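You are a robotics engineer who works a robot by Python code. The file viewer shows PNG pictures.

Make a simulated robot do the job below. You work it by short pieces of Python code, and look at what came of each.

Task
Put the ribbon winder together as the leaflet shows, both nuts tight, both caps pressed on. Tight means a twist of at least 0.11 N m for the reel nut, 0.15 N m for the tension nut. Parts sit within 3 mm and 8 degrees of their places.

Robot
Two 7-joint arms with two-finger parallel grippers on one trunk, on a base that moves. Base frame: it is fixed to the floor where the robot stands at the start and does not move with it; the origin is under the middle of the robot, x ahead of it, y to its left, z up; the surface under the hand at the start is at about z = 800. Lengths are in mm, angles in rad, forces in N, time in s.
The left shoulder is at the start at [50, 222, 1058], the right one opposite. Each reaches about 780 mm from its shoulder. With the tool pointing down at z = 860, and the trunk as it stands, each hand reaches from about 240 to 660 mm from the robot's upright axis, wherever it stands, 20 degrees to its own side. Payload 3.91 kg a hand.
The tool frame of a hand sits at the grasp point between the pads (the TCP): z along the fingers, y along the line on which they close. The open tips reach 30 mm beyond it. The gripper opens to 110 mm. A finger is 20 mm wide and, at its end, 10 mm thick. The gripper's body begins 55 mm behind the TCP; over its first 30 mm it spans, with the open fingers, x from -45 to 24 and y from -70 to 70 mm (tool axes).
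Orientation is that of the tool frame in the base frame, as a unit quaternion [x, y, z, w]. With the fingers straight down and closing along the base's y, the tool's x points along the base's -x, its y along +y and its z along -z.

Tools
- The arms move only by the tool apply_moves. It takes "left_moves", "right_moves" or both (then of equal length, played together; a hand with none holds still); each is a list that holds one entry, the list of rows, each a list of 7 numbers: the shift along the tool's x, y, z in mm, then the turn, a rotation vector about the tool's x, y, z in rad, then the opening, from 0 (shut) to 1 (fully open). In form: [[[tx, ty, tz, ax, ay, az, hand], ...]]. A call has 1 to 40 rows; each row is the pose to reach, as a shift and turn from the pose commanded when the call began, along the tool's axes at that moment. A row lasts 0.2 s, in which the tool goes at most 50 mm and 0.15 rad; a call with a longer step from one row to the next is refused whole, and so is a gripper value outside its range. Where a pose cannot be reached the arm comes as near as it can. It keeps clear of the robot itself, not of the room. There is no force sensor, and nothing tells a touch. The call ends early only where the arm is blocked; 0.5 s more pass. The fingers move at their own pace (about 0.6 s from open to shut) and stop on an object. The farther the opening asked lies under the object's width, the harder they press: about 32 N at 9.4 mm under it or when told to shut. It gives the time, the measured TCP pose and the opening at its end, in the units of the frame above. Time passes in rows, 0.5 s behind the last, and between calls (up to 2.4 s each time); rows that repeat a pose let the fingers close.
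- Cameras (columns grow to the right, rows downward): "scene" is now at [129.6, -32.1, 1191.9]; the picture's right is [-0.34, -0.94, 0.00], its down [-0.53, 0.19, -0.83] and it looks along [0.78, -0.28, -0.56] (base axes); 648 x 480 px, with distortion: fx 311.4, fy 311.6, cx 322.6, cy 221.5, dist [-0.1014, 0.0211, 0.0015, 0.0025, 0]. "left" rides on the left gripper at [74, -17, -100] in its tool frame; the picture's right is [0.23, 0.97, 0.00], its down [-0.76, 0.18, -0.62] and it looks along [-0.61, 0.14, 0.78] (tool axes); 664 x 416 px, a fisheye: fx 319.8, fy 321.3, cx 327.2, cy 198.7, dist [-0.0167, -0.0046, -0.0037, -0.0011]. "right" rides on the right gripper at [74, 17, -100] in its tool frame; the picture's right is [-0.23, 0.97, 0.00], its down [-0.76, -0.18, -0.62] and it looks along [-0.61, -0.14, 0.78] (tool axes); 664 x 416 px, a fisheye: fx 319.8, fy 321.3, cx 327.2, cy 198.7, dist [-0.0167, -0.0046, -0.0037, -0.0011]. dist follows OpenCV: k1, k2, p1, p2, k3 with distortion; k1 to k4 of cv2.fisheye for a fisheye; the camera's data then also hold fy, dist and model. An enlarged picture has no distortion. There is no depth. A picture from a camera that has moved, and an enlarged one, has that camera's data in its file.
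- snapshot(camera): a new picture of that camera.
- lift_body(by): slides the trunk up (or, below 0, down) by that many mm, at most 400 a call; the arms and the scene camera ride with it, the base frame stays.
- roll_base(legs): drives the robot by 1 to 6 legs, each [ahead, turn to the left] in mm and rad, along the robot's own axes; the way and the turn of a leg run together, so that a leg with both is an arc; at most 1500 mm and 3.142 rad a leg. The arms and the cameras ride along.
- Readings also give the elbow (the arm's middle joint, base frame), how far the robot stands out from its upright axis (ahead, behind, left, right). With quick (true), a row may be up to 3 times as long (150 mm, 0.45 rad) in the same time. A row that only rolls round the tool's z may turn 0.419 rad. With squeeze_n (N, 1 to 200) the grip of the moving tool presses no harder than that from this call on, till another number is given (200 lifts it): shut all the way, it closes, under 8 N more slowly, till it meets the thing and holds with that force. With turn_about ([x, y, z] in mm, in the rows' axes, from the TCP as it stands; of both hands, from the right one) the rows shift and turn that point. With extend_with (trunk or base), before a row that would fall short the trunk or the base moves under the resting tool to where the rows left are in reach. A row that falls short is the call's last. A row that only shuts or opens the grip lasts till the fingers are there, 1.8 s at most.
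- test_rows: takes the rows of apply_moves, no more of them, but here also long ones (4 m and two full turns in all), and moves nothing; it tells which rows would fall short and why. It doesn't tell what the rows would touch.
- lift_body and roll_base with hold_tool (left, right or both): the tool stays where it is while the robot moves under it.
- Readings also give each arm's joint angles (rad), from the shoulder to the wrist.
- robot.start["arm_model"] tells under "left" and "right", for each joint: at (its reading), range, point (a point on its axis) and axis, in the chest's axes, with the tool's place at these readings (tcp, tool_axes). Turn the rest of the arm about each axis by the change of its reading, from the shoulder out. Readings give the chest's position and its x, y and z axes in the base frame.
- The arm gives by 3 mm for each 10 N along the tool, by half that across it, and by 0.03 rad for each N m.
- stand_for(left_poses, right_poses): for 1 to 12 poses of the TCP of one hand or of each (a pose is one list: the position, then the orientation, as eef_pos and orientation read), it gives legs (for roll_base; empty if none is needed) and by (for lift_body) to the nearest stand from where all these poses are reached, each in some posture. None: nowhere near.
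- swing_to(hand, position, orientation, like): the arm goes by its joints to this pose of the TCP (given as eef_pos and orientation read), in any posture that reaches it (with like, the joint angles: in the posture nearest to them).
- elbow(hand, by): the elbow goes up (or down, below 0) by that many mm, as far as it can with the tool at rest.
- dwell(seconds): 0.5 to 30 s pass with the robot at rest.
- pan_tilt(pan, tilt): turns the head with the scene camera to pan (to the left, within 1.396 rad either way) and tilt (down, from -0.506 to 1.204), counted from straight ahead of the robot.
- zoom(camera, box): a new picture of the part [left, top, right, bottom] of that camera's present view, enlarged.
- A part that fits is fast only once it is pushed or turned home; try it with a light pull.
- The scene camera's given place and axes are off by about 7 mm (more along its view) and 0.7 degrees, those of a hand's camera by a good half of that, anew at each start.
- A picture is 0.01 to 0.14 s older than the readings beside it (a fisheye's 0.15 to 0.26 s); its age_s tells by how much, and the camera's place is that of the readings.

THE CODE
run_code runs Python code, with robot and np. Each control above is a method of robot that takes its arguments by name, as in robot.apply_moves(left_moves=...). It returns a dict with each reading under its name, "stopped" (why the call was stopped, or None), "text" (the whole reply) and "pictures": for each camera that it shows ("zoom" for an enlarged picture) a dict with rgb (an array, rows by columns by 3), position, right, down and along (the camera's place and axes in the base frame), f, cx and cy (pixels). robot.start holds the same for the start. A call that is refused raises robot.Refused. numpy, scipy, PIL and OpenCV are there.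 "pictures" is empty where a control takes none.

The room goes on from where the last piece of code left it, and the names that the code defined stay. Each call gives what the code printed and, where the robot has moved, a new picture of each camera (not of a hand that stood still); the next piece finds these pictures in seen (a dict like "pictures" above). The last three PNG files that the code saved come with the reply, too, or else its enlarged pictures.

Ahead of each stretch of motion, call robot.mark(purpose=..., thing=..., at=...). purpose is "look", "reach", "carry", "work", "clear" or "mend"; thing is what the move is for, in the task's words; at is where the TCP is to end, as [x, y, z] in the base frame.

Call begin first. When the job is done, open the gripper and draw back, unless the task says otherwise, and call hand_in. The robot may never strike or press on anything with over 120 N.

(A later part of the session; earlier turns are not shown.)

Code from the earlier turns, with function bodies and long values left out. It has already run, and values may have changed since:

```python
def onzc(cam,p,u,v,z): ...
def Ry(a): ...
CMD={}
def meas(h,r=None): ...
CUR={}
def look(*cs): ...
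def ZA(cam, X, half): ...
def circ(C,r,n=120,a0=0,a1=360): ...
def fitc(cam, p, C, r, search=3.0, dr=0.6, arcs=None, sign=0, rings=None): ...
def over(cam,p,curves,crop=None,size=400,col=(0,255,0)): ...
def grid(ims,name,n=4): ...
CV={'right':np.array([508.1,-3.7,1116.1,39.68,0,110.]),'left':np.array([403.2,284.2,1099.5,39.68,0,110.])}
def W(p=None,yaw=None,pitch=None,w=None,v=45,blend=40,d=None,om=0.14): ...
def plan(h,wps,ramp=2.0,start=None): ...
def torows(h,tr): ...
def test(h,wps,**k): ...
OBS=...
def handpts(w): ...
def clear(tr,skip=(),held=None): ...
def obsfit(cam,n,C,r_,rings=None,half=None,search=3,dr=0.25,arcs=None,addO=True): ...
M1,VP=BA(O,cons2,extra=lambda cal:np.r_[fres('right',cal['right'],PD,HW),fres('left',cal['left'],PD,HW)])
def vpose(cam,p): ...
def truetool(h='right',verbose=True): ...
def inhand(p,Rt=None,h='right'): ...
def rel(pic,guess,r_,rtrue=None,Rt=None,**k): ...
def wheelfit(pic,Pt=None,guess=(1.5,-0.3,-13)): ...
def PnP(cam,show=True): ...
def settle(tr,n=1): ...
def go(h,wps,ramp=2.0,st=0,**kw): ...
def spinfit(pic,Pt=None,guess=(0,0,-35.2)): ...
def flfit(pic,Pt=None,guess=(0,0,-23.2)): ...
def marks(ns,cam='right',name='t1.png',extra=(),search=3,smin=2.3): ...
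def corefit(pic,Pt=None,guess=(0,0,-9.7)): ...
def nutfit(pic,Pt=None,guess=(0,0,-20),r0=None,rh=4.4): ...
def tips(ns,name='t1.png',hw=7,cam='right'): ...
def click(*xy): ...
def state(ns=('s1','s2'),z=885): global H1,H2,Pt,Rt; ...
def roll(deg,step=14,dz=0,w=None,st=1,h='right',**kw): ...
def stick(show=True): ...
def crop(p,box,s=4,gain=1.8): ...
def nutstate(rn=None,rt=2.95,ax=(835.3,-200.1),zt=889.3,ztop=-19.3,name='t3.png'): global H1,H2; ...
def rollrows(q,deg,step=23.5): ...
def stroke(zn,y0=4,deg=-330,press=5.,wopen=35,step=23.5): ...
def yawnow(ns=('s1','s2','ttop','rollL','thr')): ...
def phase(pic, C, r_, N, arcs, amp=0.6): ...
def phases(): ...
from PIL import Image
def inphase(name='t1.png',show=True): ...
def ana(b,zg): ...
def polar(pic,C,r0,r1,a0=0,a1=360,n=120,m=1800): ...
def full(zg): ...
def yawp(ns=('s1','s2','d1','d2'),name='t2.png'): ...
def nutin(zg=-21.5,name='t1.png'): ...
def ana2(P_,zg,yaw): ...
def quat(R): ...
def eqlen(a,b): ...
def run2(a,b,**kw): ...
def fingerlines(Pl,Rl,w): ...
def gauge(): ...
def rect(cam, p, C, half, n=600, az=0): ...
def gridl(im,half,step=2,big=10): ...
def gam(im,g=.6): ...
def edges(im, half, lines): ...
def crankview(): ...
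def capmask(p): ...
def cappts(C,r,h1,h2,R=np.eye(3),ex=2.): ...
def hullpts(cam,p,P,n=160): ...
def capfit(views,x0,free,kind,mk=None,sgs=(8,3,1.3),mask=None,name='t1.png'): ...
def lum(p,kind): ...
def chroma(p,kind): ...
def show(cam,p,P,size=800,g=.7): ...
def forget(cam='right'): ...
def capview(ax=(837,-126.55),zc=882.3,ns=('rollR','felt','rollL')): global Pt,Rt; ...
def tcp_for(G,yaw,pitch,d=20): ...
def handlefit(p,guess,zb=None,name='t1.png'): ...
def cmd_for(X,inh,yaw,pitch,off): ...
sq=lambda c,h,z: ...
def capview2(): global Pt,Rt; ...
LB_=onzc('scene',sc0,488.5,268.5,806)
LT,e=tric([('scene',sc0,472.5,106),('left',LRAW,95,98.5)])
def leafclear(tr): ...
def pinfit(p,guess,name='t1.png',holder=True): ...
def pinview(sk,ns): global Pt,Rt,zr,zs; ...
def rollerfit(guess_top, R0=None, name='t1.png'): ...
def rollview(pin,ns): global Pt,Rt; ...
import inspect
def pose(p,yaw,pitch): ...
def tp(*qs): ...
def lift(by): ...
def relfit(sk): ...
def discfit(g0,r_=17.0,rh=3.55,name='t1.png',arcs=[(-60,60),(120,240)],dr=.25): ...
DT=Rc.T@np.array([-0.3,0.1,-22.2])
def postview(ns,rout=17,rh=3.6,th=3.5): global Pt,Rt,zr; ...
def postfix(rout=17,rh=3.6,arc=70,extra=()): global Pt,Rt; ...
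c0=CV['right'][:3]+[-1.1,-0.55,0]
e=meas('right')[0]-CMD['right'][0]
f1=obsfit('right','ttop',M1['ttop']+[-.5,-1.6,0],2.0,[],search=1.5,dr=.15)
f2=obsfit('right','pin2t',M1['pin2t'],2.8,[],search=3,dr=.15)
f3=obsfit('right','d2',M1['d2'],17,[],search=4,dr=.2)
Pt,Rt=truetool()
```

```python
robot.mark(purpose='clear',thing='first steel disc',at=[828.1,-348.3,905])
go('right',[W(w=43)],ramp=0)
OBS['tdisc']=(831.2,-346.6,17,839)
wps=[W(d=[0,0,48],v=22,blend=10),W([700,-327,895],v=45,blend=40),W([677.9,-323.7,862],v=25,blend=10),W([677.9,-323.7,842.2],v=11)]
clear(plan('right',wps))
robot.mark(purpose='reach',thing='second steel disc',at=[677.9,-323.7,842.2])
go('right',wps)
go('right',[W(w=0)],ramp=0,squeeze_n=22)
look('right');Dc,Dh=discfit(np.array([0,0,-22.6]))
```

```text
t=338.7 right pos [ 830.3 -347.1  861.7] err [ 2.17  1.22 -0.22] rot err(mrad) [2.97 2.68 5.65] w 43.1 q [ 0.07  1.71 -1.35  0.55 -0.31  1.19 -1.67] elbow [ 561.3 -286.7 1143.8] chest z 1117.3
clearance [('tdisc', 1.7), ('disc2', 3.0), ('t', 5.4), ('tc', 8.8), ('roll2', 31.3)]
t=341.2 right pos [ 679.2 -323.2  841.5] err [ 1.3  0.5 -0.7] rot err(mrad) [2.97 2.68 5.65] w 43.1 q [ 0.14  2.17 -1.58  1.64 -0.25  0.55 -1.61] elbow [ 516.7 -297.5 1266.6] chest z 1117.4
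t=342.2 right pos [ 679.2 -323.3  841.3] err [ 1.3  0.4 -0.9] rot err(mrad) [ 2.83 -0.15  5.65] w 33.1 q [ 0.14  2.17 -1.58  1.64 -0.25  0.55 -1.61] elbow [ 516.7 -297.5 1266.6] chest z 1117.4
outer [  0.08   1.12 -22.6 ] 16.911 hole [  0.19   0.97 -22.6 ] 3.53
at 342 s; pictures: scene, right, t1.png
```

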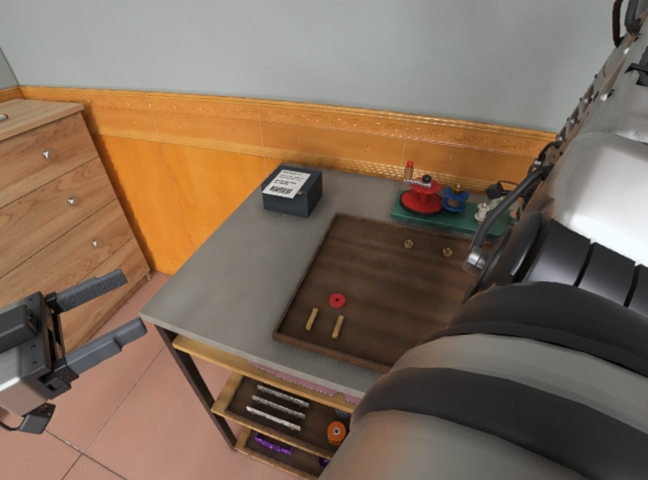

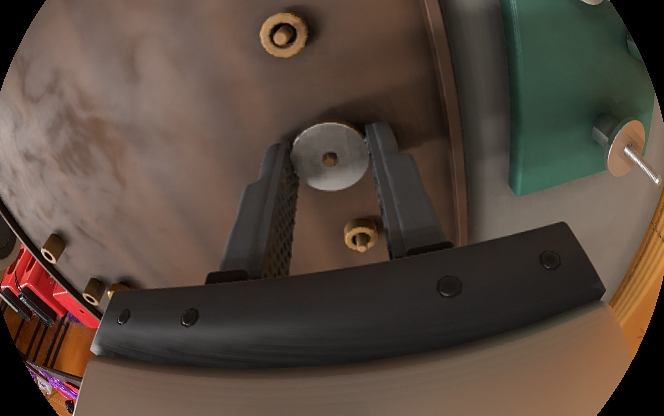

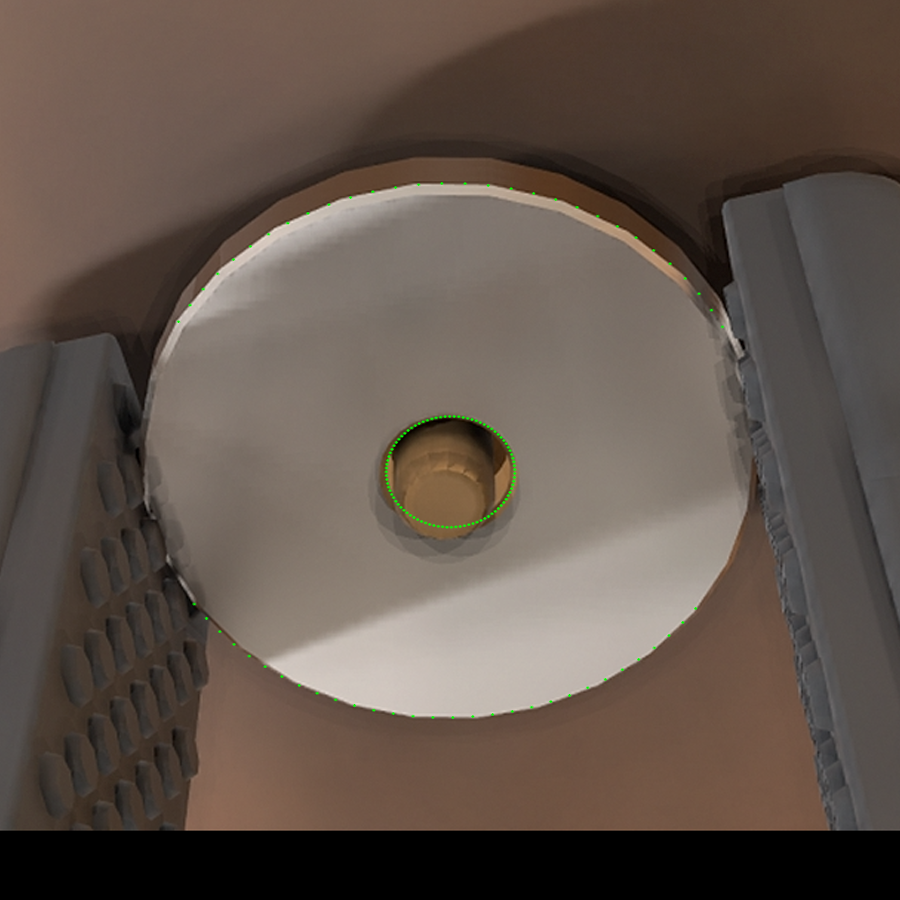

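```python
Rc=CMD['right'][1];DT=Rc.T@np.array([0.1,0.8,-23.1])
OBS['disc2']=(680,-322.6,8,821)
hv=cmd_for(M1['ttop']+[0,0,3+3.5],DT,-96,0,np.array([3.3,1.6,-1.2]));print(hv)
wps=[W(d=[0,0,30],v=14,blend=15),W([770,-338,912],v=45,blend=50),W(hv+[0,0,13],v=30,blend=10),W(hv,v=8)]
robot.mark(purpose='carry',thing='second steel disc onto the tension post',at=[float(hv[0]),float(hv[1]),869.5])
go('right',wps,st=2)
look('scene','right')
def postfix(rout=17,rh=3.6,zt=838.5,rb=17,arc=70):
    global Pt,Rt
    f1=obsfit('right','tstk%d'%zt,np.r_[M1['ttop'][:2],zt],rb,[],search=3,dr=.1,arcs=[(-arc,arc)],half=30,addO=False)
    f2=obsfit('right','pin2t',M1['pin2t'],2.8,[],search=3,dr=.15)
    Pt,Rt=truetool()
    zr=ZA('right',M1['ttop']+[0,0,-6],26);B_=Pt+Rt@DT
    gh=fitc('right',zr,B_,rh,search=1,dr=.3);print('hole',gh['C'],round(gh['r'],2),'off to pin2t fit',gh['C'][:2]-M1['ttop'][:2]-(f2['C']-M1['pin2t'])[:2],'off to stack',(gh['C']-f1['C'])[:2])
    grid([f1['im'],f2['im']],'t2.png')
    Image.fromarray(gam(over('right',zr,[circ(B_,rout,40)]+gh['draw']+[circ(M1['ttop']+(f2['C']-M1['pin2t']),2,16)],size=1000),.8)).save('t1.png')
postfix()
```

```text
[ 827.83 -348.97  897.22]
t=344.7 right pos [ 829.5 -347.6  897. ] err [ 1.67  1.37 -0.22] rot err(mrad) [ 2.83 -0.15  5.65] w 33.1 q [ 0.09  1.8  -1.36  0.6  -0.31  1.23 -1.66] elbow [ 558.6 -289.7 1163.9] chest z 1117.4
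right tstk838 [ 832.31 -347.59  838.5 ] r 16.978 s 5.93
right pin2t [ 861.52 -297.89  869.8 ] r 2.909 s 2.7
true tool [ 831.92 -348.77  896.55] minus cmd [ 4.09  0.21 -0.68] rot mrad [0.77 0.1  5.19]
hole [ 831.94 -348.02  873.45] 3.4 off to pin2t fit [-0.01 -0.76] off to stack [-0.37 -0.43]
at 345 s; pictures: scene, right, t2.png, t1.png
```

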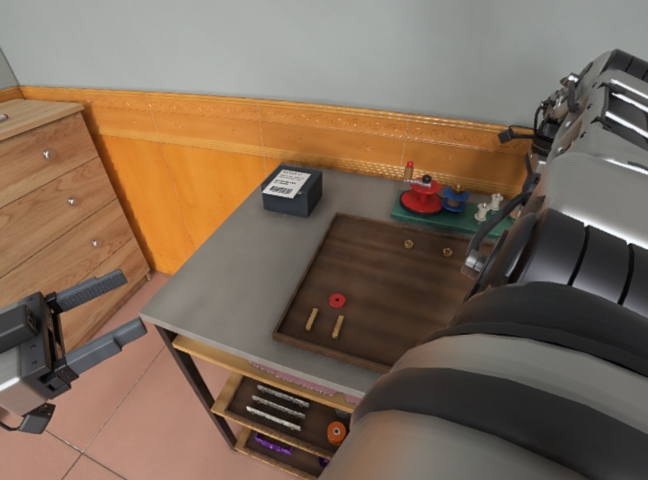

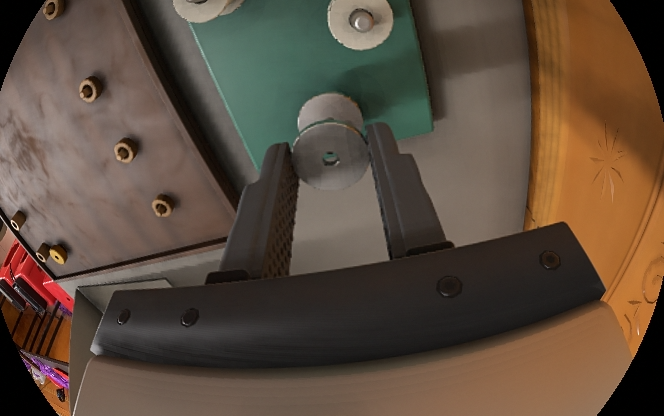

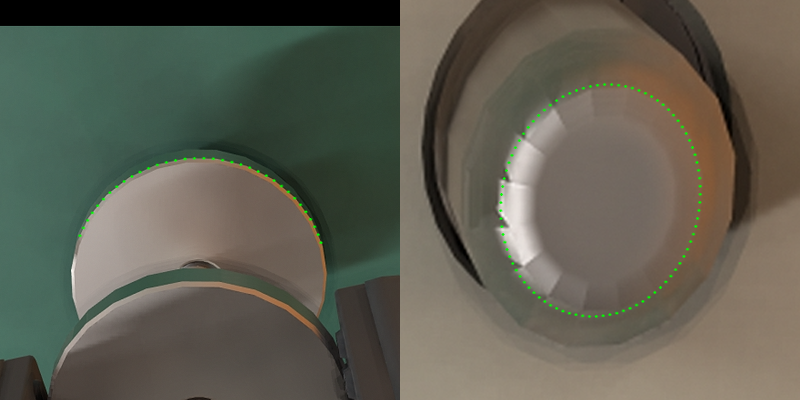

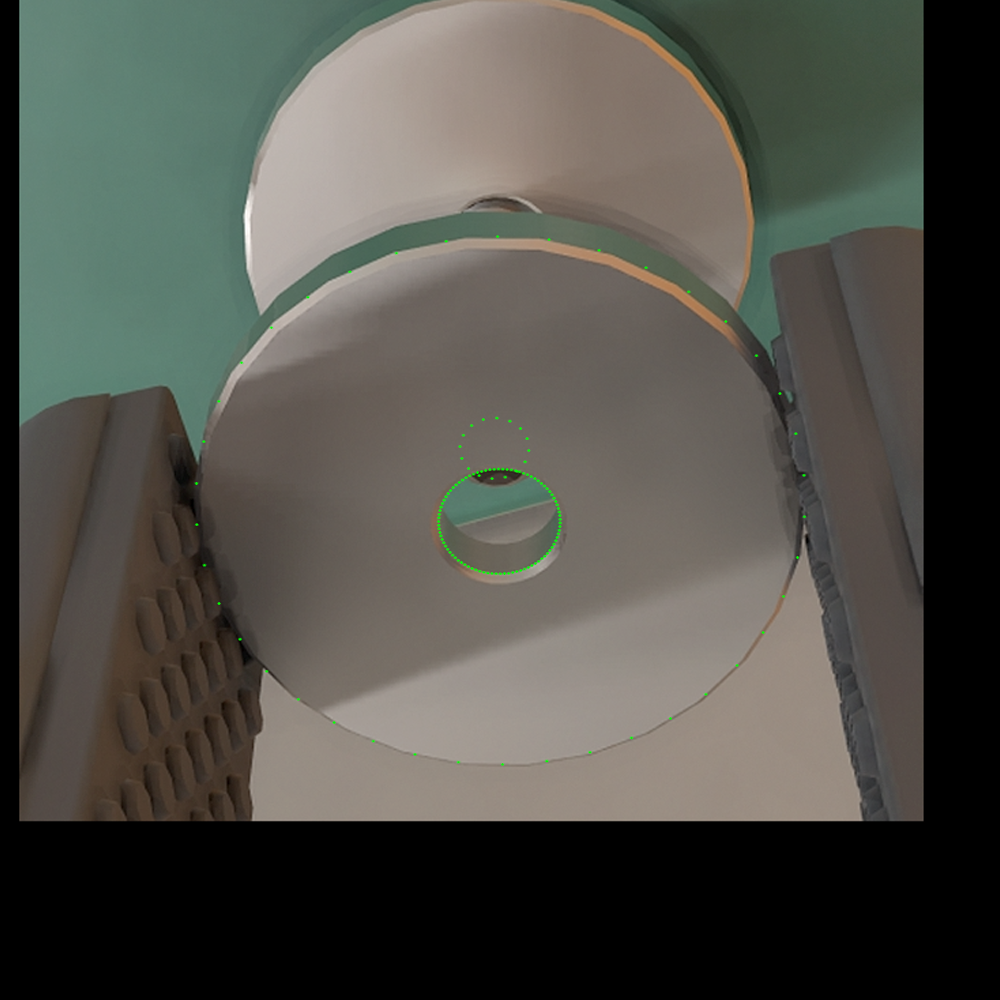

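```python
c0=CV['right'][:3]+[0.1,0.7,0]
r=go('right',[W(c0+[0,0,-.8],v=2,blend=.4),W(c0+[0,0,-10],v=2.6)],ramp=0,st=0)
e=meas('right')[0]-CMD['right'][0]
if e[2]<1.8:
    r=go('right',[W(c0+[0,0,-28.2],v=5)],ramp=1.5,st=0)
look('scene','right');print(discfit(np.array([0.1,0.8,-23.1])))
```

```text
t=346.0 right pos [ 830.2 -347.5  885.6] err [ 2.27  0.77 -1.62] rot err(mrad) [ 2.83 -0.15  5.65] w 33.1 q [ 0.09  1.78 -1.36  0.6  -0.31  1.21 -1.66] elbow [ 563.3 -288.2 1159.9] chest z 1117.4
t=347.4 right pos [ 830.  -347.3  869.2] err [2.07 0.97 0.18] rot err(mrad) [ 2.83 -0.15  5.65] w 33.1 q [ 0.09  1.74 -1.36  0.57 -0.32  1.19 -1.67] elbow [ 560.5 -289.1 1145.9] chest z 1117.4
outer [ -0.03   0.85 -23.1 ] 16.972 hole [  0.15   0.69 -23.1 ] 3.54
(array([ -0.03,   0.85, -23.1 ]), array([  0.15,   0.69, -23.1 ]))
at 347 s; pictures: scene, right, t1.png
```

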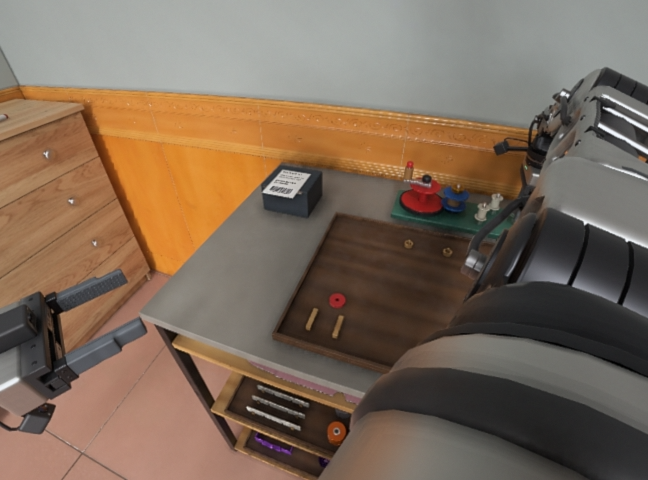

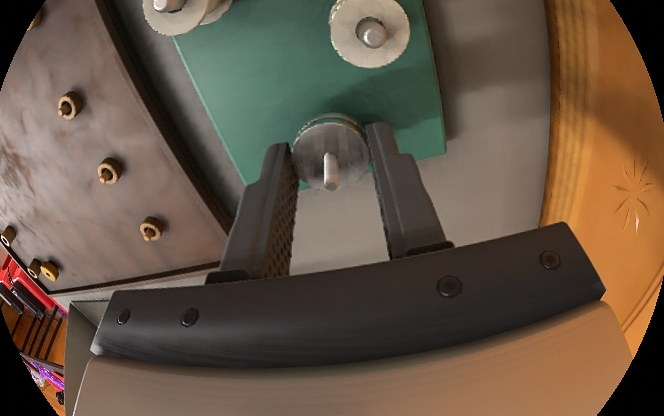

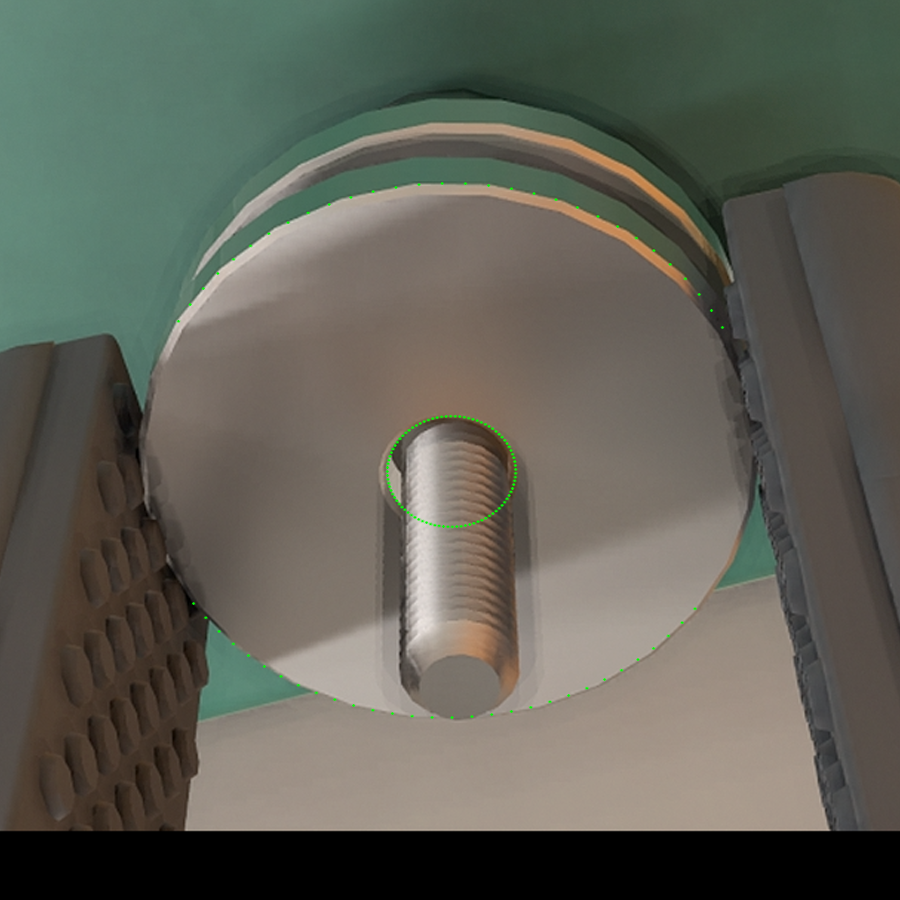

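```python
zs=ZA('scene',M1['felt']+[-30,0,0],70);Image.fromarray(gam(zs['rgb'],.8)).save('t1.png')
for uv in((316,309),(308,329),(341,317),(335,337),(337,300)): print(uv,onzc('scene',CUR['scene'],*uv,813))
wps=[W(d=[0,0,42],v=22,blend=10),W([740,-290,915],v=48,blend=60),W([520,-45,885],w=40,v=48,blend=40),W([490.8,-9.6,866],v=25)]
st0=CV['right'].copy();st0[5]=43
tr=plan('right',wps,start=st0);clear(tr);print(len(tr),robot.test_rows(right_moves=[torows('right',tr)])['text'])
print(robot.test_rows(right_moves=[torows('right',np.vstack([tr,[[490.8,-9.6,838,-96,0,40]]]))])['text'])
```

```text
(316, 309) [461.93  18.92 813.  ]
(308, 329) [420.88  18.2  813.  ]
(341, 317) [459.65 -25.66 813.  ]
(335, 337) [420.64 -26.9  813.  ]
(337, 300) [491.49  -9.48 813.  ]
clearance [('tdisc', 5.5), ('t', 10.3), ('tc', 12.0), ('felt', 22.9), ('roll2', 30.5)]
15 every row is in reach
every row is in reach
at 347 s; pictures: scene, t1.png
```

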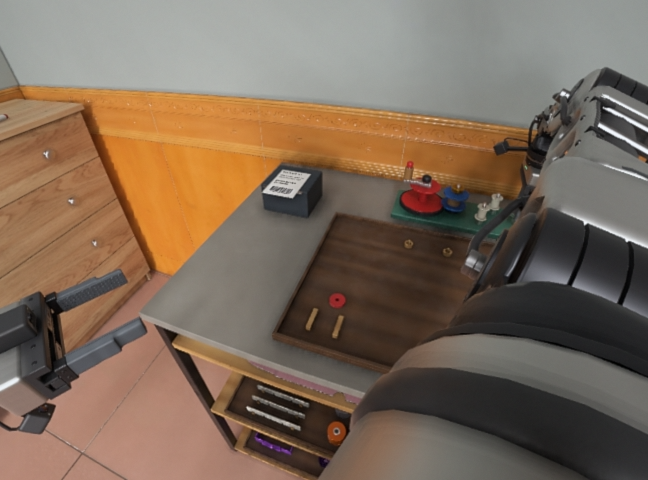

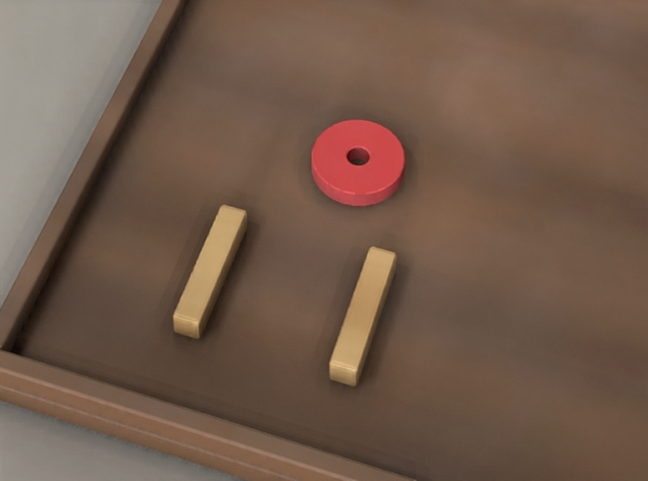

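```python
robot.mark(purpose='clear',thing='second steel disc',at=[828,-348.3,911])
go('right',[W(w=43)],ramp=0)
wps=[W(d=[0,0,42],v=22,blend=10),W([740,-290,915],v=48,blend=60),W([520,-45,885],-108,w=37,v=48,blend=40),W([490.8,-9.6,860],v=25)]
robot.mark(purpose='reach',thing='red felt',at=[490.8,-9.6,838.5])
go('right',wps,st=2)
look('scene','right');fs=marks(['felt','d1'][:1],smin=3.0,name='t2.png',search=5);Pt,Rt=truetool()
zs=ZA('scene',M1['felt']+[0,0,12],45);Image.fromarray(gam(zs['rgb'],.8)).save('t1.png')
```

```text
t=348.2 right pos [ 830.  -347.3  869.1] err [2.07 0.97 0.08] rot err(mrad) [ 2.83 -0.15  5.65] w 42.9 q [ 0.09  1.74 -1.36  0.57 -0.31  1.19 -1.67] elbow [ 560.5 -289.1 1145.9] chest z 1117.4
t=352.0 right pos [489.5 -10.8 859.3] err [-1.3 -1.2 -0.7] rot err(mrad) [ 5.59 -0.89  3.16] w 37.0 q [-0.53  2.56 -0.32  2.28 -1.12  0.32  0.47] elbow [ 485.2 -111.4 1318.3] chest z 1119.1
right felt [494.3   -9.46 812.64] r 3.421 s 4.95
true tool [492.82 -10.62 858.88] minus cmd [ 2.02 -1.02 -1.12] rot mrad [5.43 0.77 3.61]
at 352 s; pictures: scene, right, t2.png, t1.png
```

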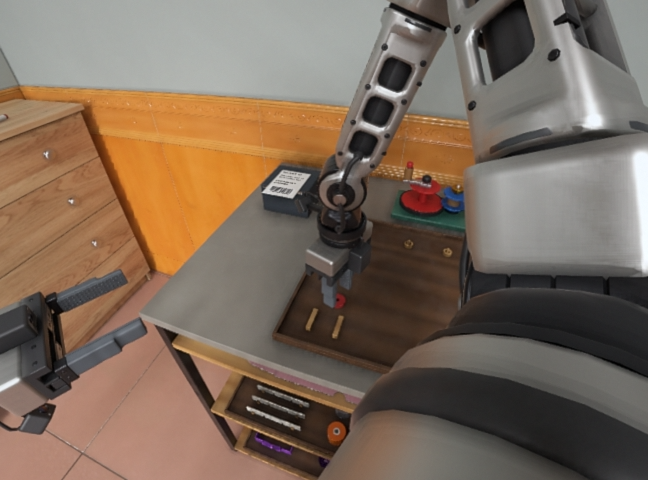

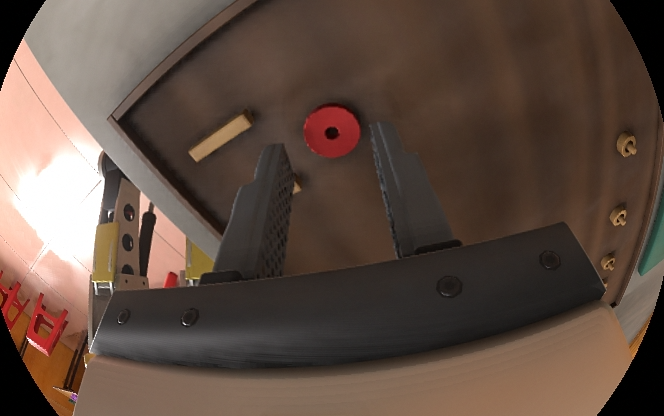

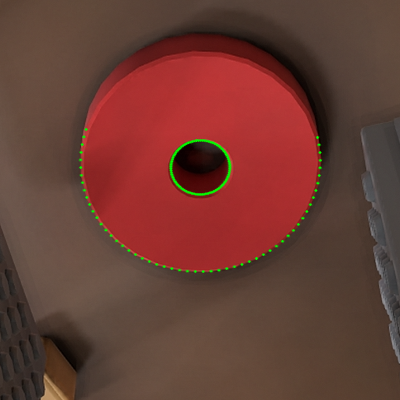

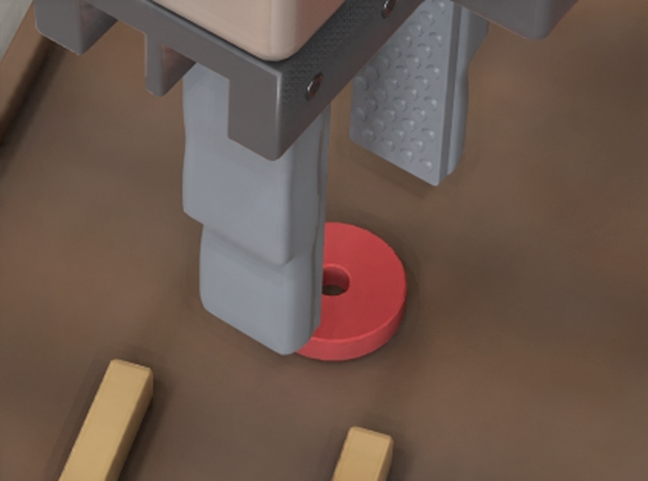

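```python
go('right',[W([492.2,-8.5,838.9],w=35,v=9)],ramp=2)
go('right',[W(w=0)],ramp=0,squeeze_n=18)
look('right');Dc,Dh=discfit(np.array([0,0,-25.0]),r_=13.75,rh=3.4,arcs=[(110,250)],dr=.02)
```

```text
t=353.5 right pos [491.3  -7.8 839.3] err [-0.9  0.7  0.4] rot err(mrad) [4.41 0.73 3.16] w 35.5 q [-0.61  2.48 -0.27  2.25 -1.33  0.35  0.65] elbow [ 506.3 -113.2 1297.4] chest z 1119.4
t=354.2 right pos [491.2  -7.9 839.3] err [-1.   0.6  0.4] rot err(mrad) [4.41 0.73 3.16] w 25.4 q [-0.61  2.48 -0.27  2.25 -1.33  0.35  0.65] elbow [ 506.6 -112.2 1296.4] chest z 1119.4
outer [ -0.05  -0.05 -25.  ] 13.732 hole [  0.07   0.1  -25.  ] 3.36
at 354 s; pictures: scene, right, t1.png
```

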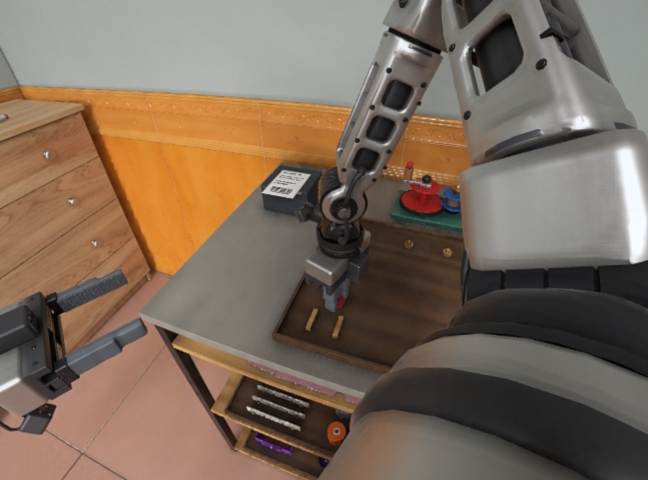

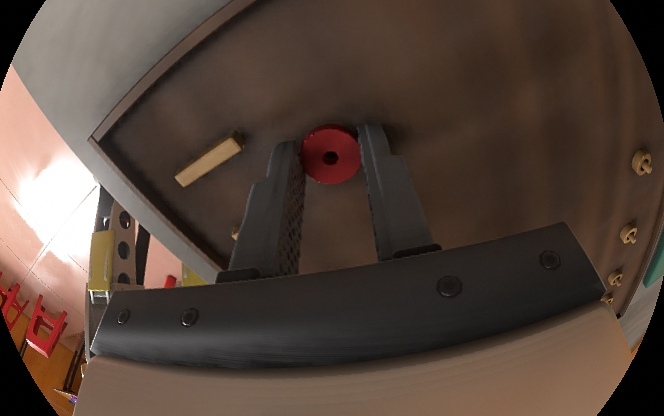

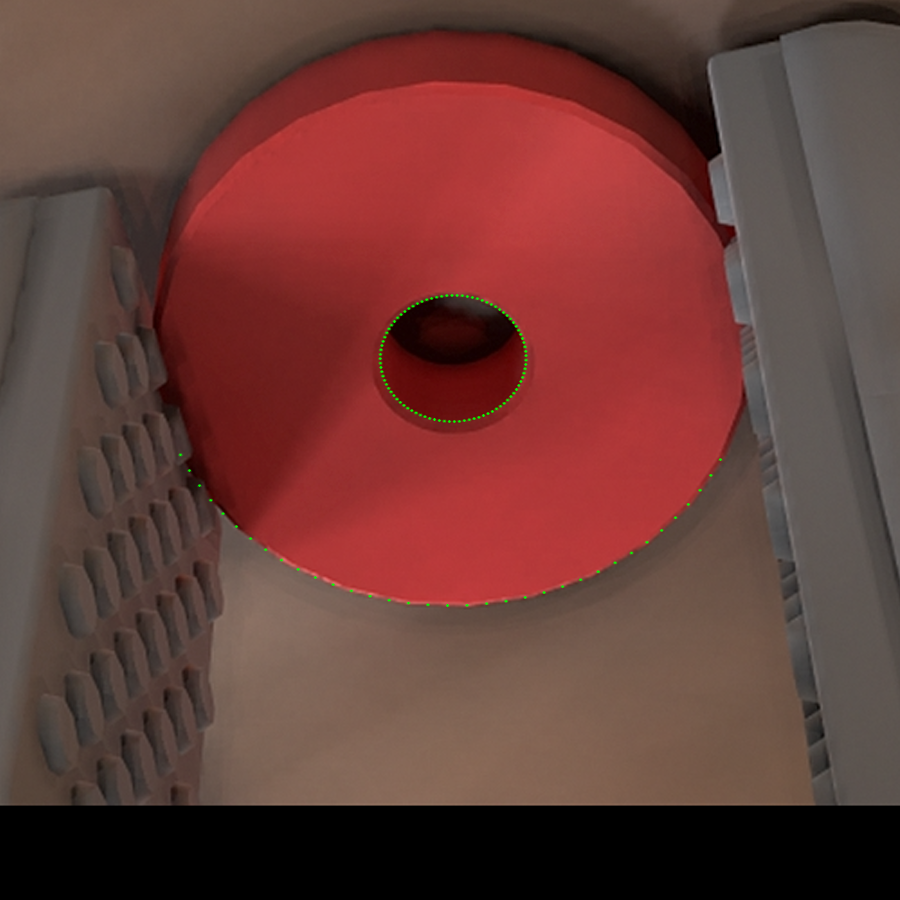

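```python
Rc=CMD['right'][1];DT=Rc.T@np.array([-0.05,-0.15,-25.2]);OBS.pop('felt',None);OBS['tdisc']=(831.2,-346.6,17,842.5)
heldd=np.vstack([circ(np.array([0,0,dz]),14,16) for dz in(-25.2,-30.8)])@Rc
hv=cmd_for(M1['ttop']+[0,0,3+5.6],DT,-96,0,np.array([3.3,1.2,-1.1]));print(hv)
wps=[W(d=[0,0,32],v=16,blend=16),W([770,-310,920],-96,v=48,blend=60),W(hv+[0,0,13],v=30,blend=10),W(hv,v=8)]
tr=plan('right',wps);clear(tr,held=heldd);test('right',wps)
robot.mark(purpose='carry',thing='red felt onto the tension post',at=[float(hv[0]),float(hv[1]),874])
go('right',wps,st=2)
look('scene','right');postfix(13.8,3.4,842.0,17)
```

```text
[ 827.95 -347.62  901.32]
clearance [('t', 3.3), ('tdisc', 28.0), ('roll2', 34.5), ('tc', 34.5), ('roll1', 39.8)]
16 rows
every row is in reach
t=357.9 right pos [ 830.4 -346.8  899.9] err [ 2.45  0.82 -1.42] rot err(mrad) [7.13 1.04 7.13] w 25.3 q [ 0.61  1.78 -1.48  0.6  -0.73  1.29 -1.55] elbow [ 551.5 -309.1 1155.6] chest z 1119.2
right tstk842 [ 831.02 -345.86  842.  ] r 17.1 s 6.4
right pin2t [ 860.98 -296.71  869.8 ] r 2.919 s 2.66
true tool [ 831.14 -345.93  900.27] minus cmd [ 3.19  1.68 -1.05] rot mrad [4.13 2.86 5.18]
hole [ 831.09 -346.31  875.07] 3.37 off to pin2t fit [-0.33 -0.23] off to stack [ 0.07 -0.45]
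at 358 s; pictures: scene, right, t2.png, t1.png
```

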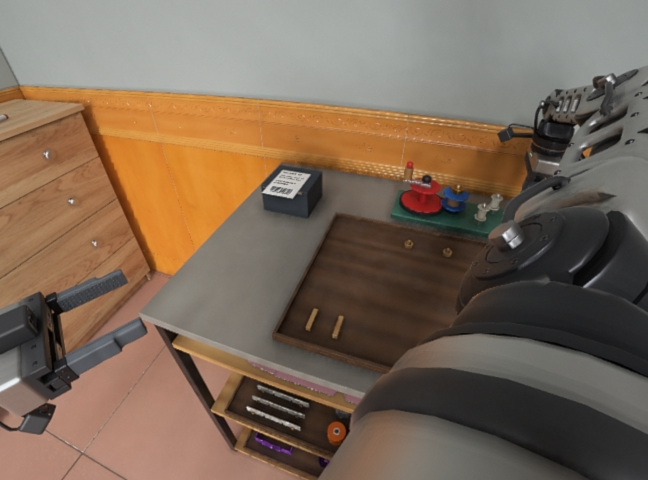

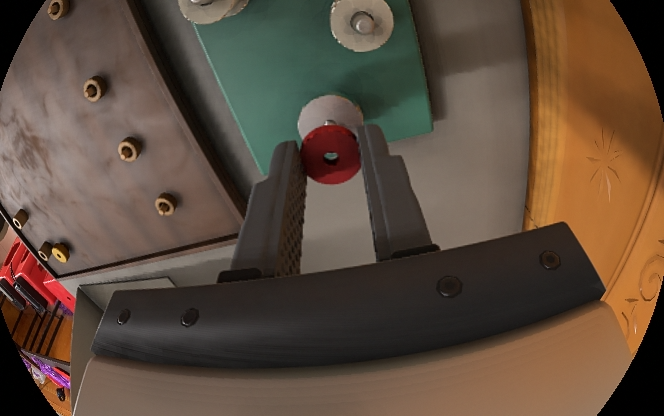

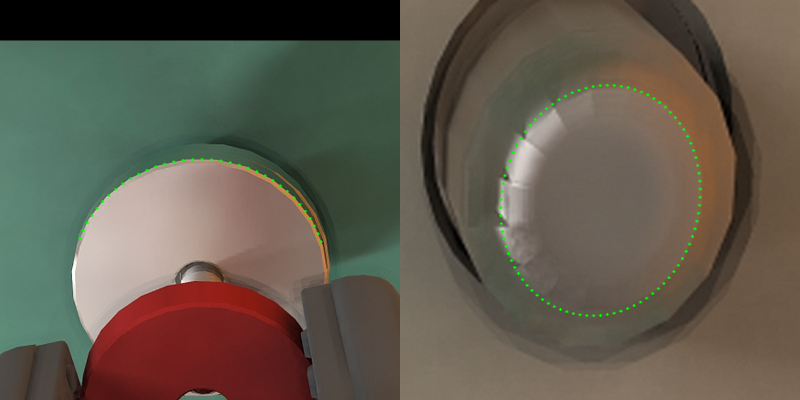

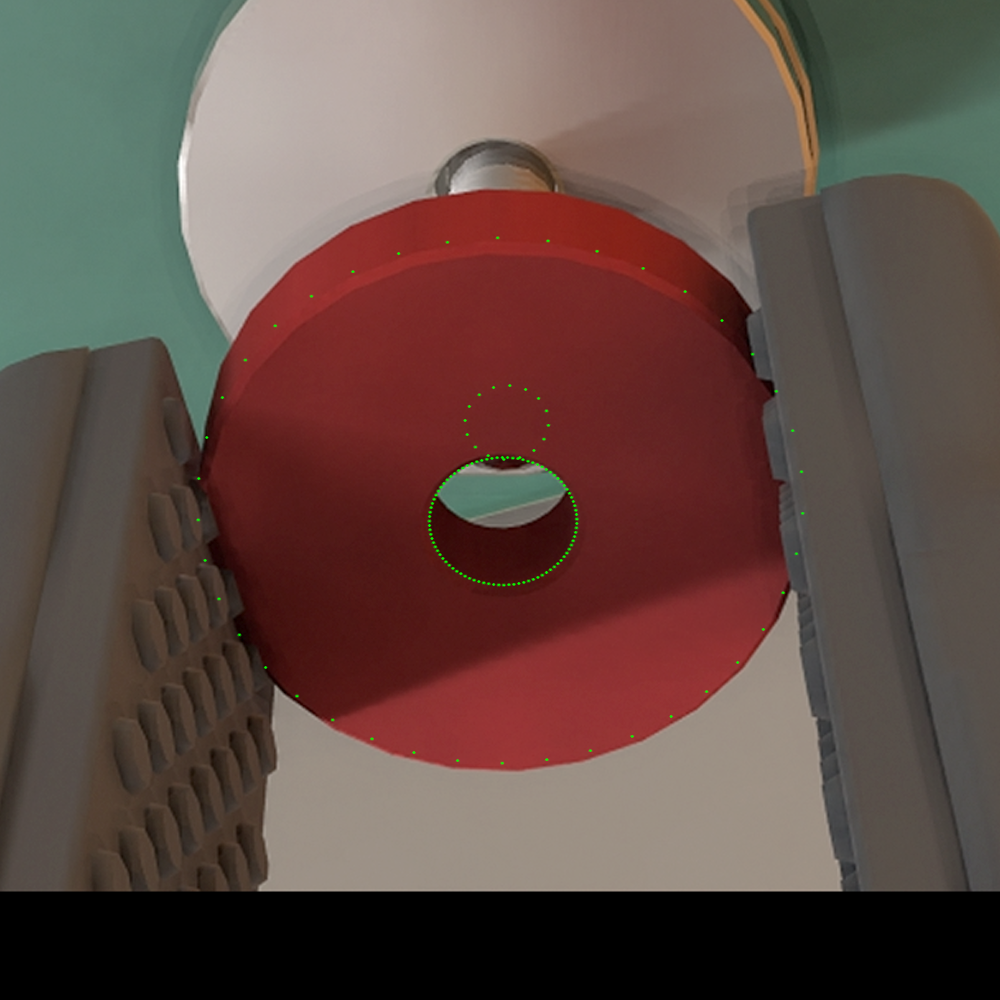

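```python
c0=CV['right'][:3]+[0.1,0.3,0]
r=go('right',[W(c0+[0,0,-.8],v=2,blend=.4),W(c0+[0,0,-10],v=2.8)],ramp=0,st=0)
e=meas('right')[0]-CMD['right'][0]
if e[2]<1.5:
    r=go('right',[W(c0+[0,0,-27.6],v=5)],ramp=1.5,st=1)
look('scene','right');Dc,Dh=discfit(np.array([0,0,-25.2]),r_=13.75,rh=3.4,arcs=[(110,250)],dr=.02)
f1=obsfit('right','ttop',M1['ttop'],2.0,[],search=1.5,dr=.15);f2=obsfit('right','pin2t',M1['pin2t'],2.8,[],search=3,dr=.15)
grid([f1['im'],f2['im']],'t2.png');PnP('right');Pt,Rt=truetool();print(Pt+Rt@DT)
```

```text
t=359.1 right pos [ 830.3 -346.7  889.9] err [ 2.25  0.62 -1.42] rot err(mrad) [5.79 2.53 4.31] w 25.3 q [ 0.62  1.77 -1.51  0.59 -0.71  1.28 -1.56] elbow [ 552.  -313.  1151.8] chest z 1119.2
t=360.6 right pos [ 829.6 -346.4  875. ] err [1.55 0.92 1.28] rot err(mrad) [ 5.65 -0.3   4.31] w 25.3 q [ 0.63  1.74 -1.57  0.58 -0.66  1.25 -1.58] elbow [ 557.  -307.4 1144.8] chest z 1119.3
outer [ -0.1   -0.71 -25.2 ] 13.77 hole [ -0.03  -0.5  -25.2 ] 3.36
right ttop [ 831.81 -346.74  866.42] r 2.001 s 2.99
right pin2t [ 861.36 -297.06  869.8 ] r 2.921 s 2.45
PnP shift [-0.51 -0.22 -0.41] [ 0.34  0.02 -1.89] {'ttop': 0.04, 'pin2t': 0.02}
true tool [ 830.92 -346.3   873.72] minus cmd [ 2.87  1.02 -0.  ] rot mrad [4.45 2.09 3.84]
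[ 830.85 -346.34  848.52]
at 361 s; pictures: scene, right, t1.png, t2.png
```

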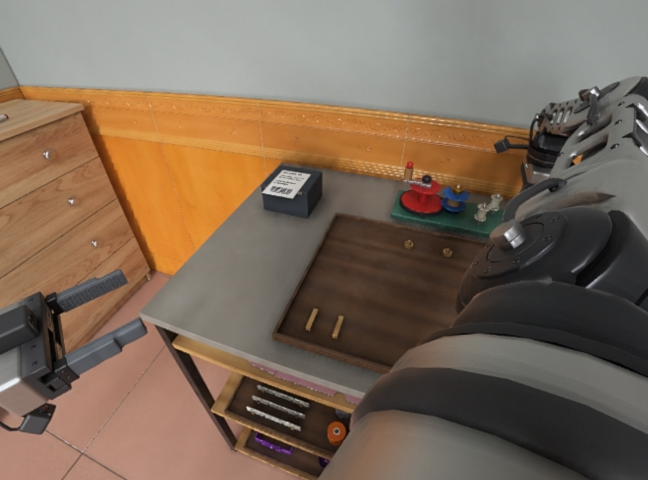

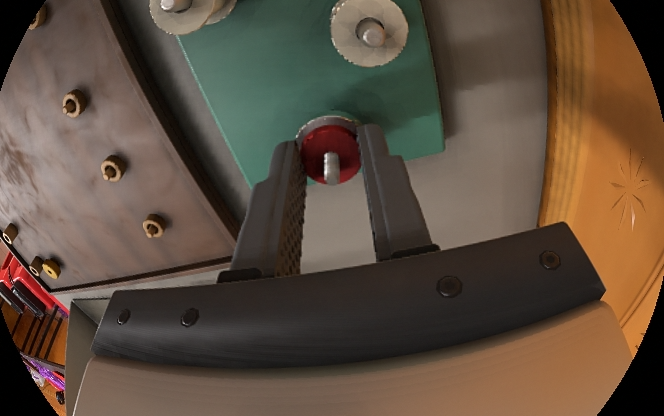

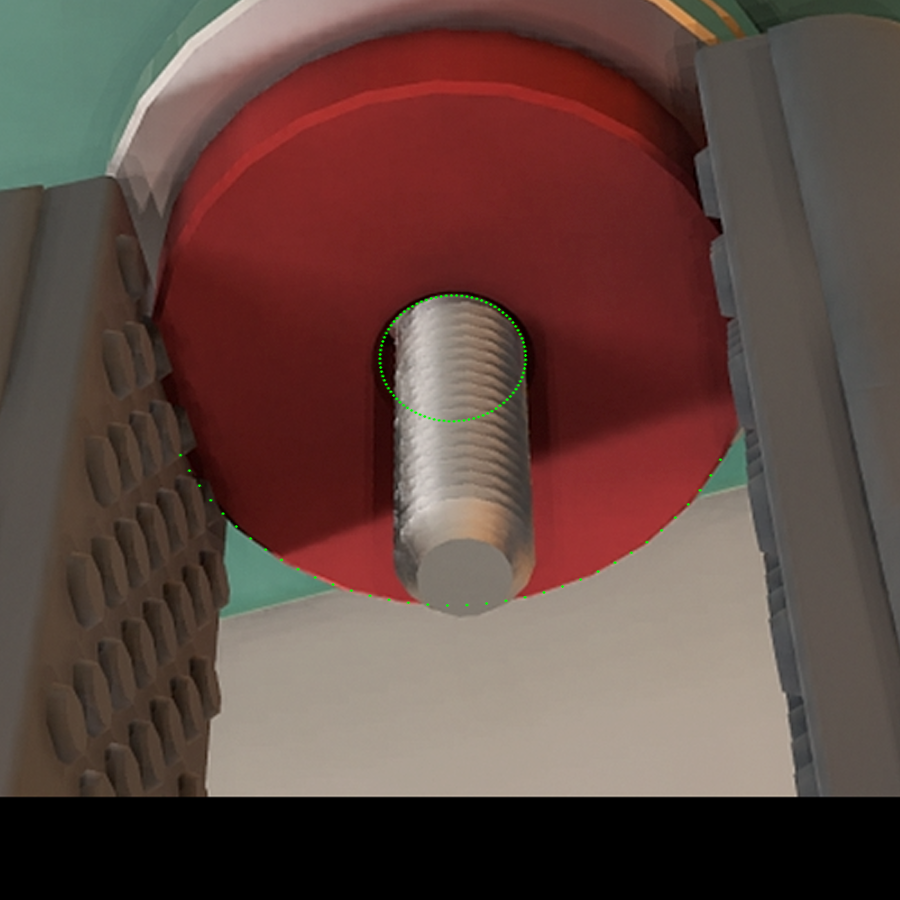

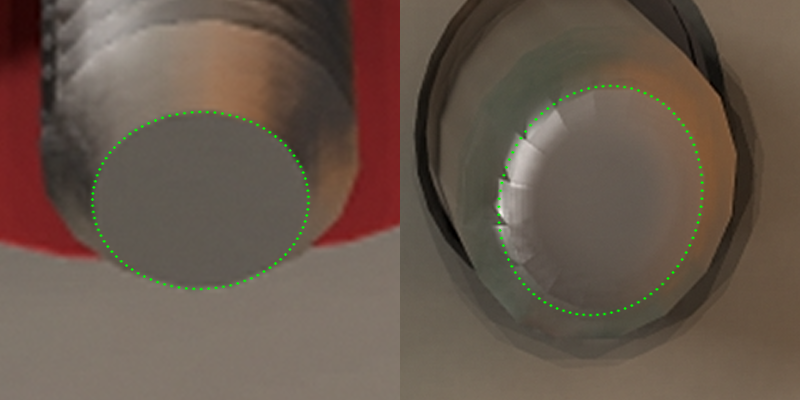

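```python
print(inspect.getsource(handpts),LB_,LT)
for yw in(-140,-126,-110,-96,-80,-70,-60,-50):
    tr=np.array([[479.2,-385.1,z,yw,0,33] for z in(842,870,900)]);print(yw,end=' ');clear(tr,skip=('nut2',));leafclear(tr)
zr=ZA('right',M1['nut2']+[-15,5,-5],40);Image.fromarray(gam(zr['rgb'],.7)).save('t1.png')
```

```text
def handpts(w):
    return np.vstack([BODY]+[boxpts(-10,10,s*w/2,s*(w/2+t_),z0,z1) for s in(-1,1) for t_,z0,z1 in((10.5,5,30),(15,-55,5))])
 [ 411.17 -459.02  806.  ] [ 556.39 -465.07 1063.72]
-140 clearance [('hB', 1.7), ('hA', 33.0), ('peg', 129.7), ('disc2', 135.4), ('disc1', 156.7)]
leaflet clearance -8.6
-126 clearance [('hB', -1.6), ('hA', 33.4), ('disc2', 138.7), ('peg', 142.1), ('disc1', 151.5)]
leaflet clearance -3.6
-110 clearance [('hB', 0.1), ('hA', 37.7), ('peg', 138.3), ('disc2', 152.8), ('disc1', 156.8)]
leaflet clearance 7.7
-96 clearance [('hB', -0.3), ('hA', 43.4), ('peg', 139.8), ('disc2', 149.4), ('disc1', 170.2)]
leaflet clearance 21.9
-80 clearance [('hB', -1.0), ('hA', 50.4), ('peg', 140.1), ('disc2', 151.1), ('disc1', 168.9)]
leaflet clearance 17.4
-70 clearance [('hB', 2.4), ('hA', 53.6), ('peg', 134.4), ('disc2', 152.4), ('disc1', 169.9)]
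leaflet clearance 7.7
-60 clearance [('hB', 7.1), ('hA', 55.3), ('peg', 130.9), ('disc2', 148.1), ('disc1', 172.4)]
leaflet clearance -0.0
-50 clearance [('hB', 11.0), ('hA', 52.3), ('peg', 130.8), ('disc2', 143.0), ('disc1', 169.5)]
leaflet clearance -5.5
at 361 s; pictures: t1.png
```

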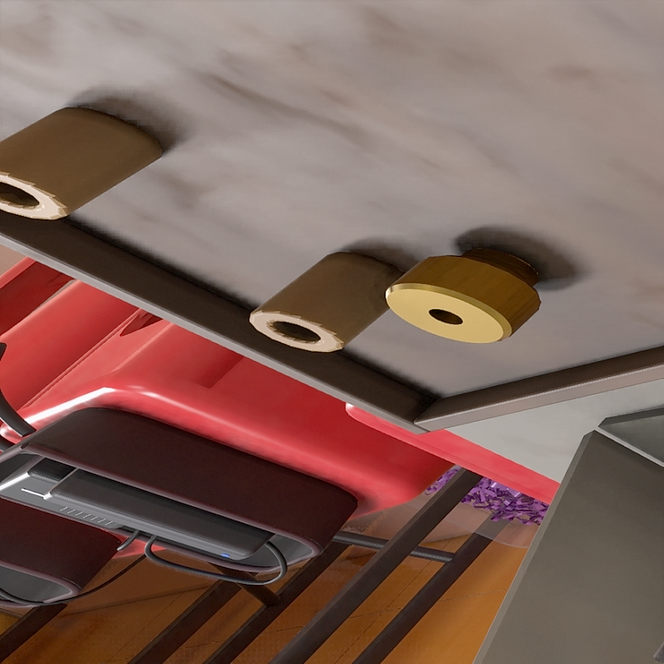

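```python
robot.mark(purpose='clear',thing='red felt',at=[828,-347.3,912])
go('right',[W(w=36)],ramp=0)
OBS['tfelt']=(831.2,-346.6,14,849)
wps=[W(d=[0,0,38],v=22,blend=10),W([540,-360,895],-70,w=33,v=48,blend=40),W([478.6,-385.0,866],-64,v=25)]
tr=plan('right',wps);clear(tr);leafclear(tr);test('right',wps)
robot.mark(purpose='reach',thing='tension nut',at=[478.6,-385,843])
go('right',wps,st=2)
look('scene','right');Pt,Rt=truetool()
zr=ZA('right',M1['nut2']+[-10,3,-3],40)
gn=fitc('right',zr,M1['nut2'],3.3,search=4,dr=.3);g2=fitc('right',zr,gn['C'],11.7,search=.5,dr=1.2)
gb=fitc('right',zr,[444.4,-375.2,826],4.6,search=5,dr=.6);g3=fitc('right',zr,gb['C'],8.5,search=.5,dr=1)
for g in(gn,g2,gb,g3):print(g['C'],round(g['r'],2))
Image.fromarray(gam(over('right',zr,gn['draw']+g2['draw']+gb['draw']+g3['draw'],size=900),.8)).save('t1.png')
```

```text
t=361.2 right pos [ 829.1 -345.7  874.4] err [1.05 1.62 0.68] rot err(mrad) [ 5.65 -0.3   7.13] w 36.2 q [ 0.63  1.74 -1.57  0.58 -0.66  1.24 -1.58] elbow [ 557.  -307.4 1144.8] chest z 1119.2
clearance [('tfelt', 1.0), ('t', 5.8), ('tdisc', 6.1), ('hB', 11.1), ('nut2', 12.2)]
leaflet clearance 2.9
13 rows
every row is in reach
t=364.4 right pos [ 479.7 -385.1  865.6] err [ 1.1 -0.1 -0.4] rot err(mrad) [0.   0.   7.02] w 33.2 q [ 0.41  2.57 -2.11  2.26 -0.39  0.21 -2.45] elbow [ 416.7 -348.7 1336. ] chest z 1117.6
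true tool [ 483.43 -385.12  865.94] minus cmd [ 4.83 -0.12 -0.06] rot mrad [ 1.25 -1.94  6.5 ]
[ 482.07 -385.22  822.22] 3.41
[ 482.07 -385.24  822.22] 11.54
[ 446.97 -375.27  826.  ] 4.54
[ 446.9 -375.3  826. ] 8.72
at 364 s; pictures: scene, right, t1.png
```

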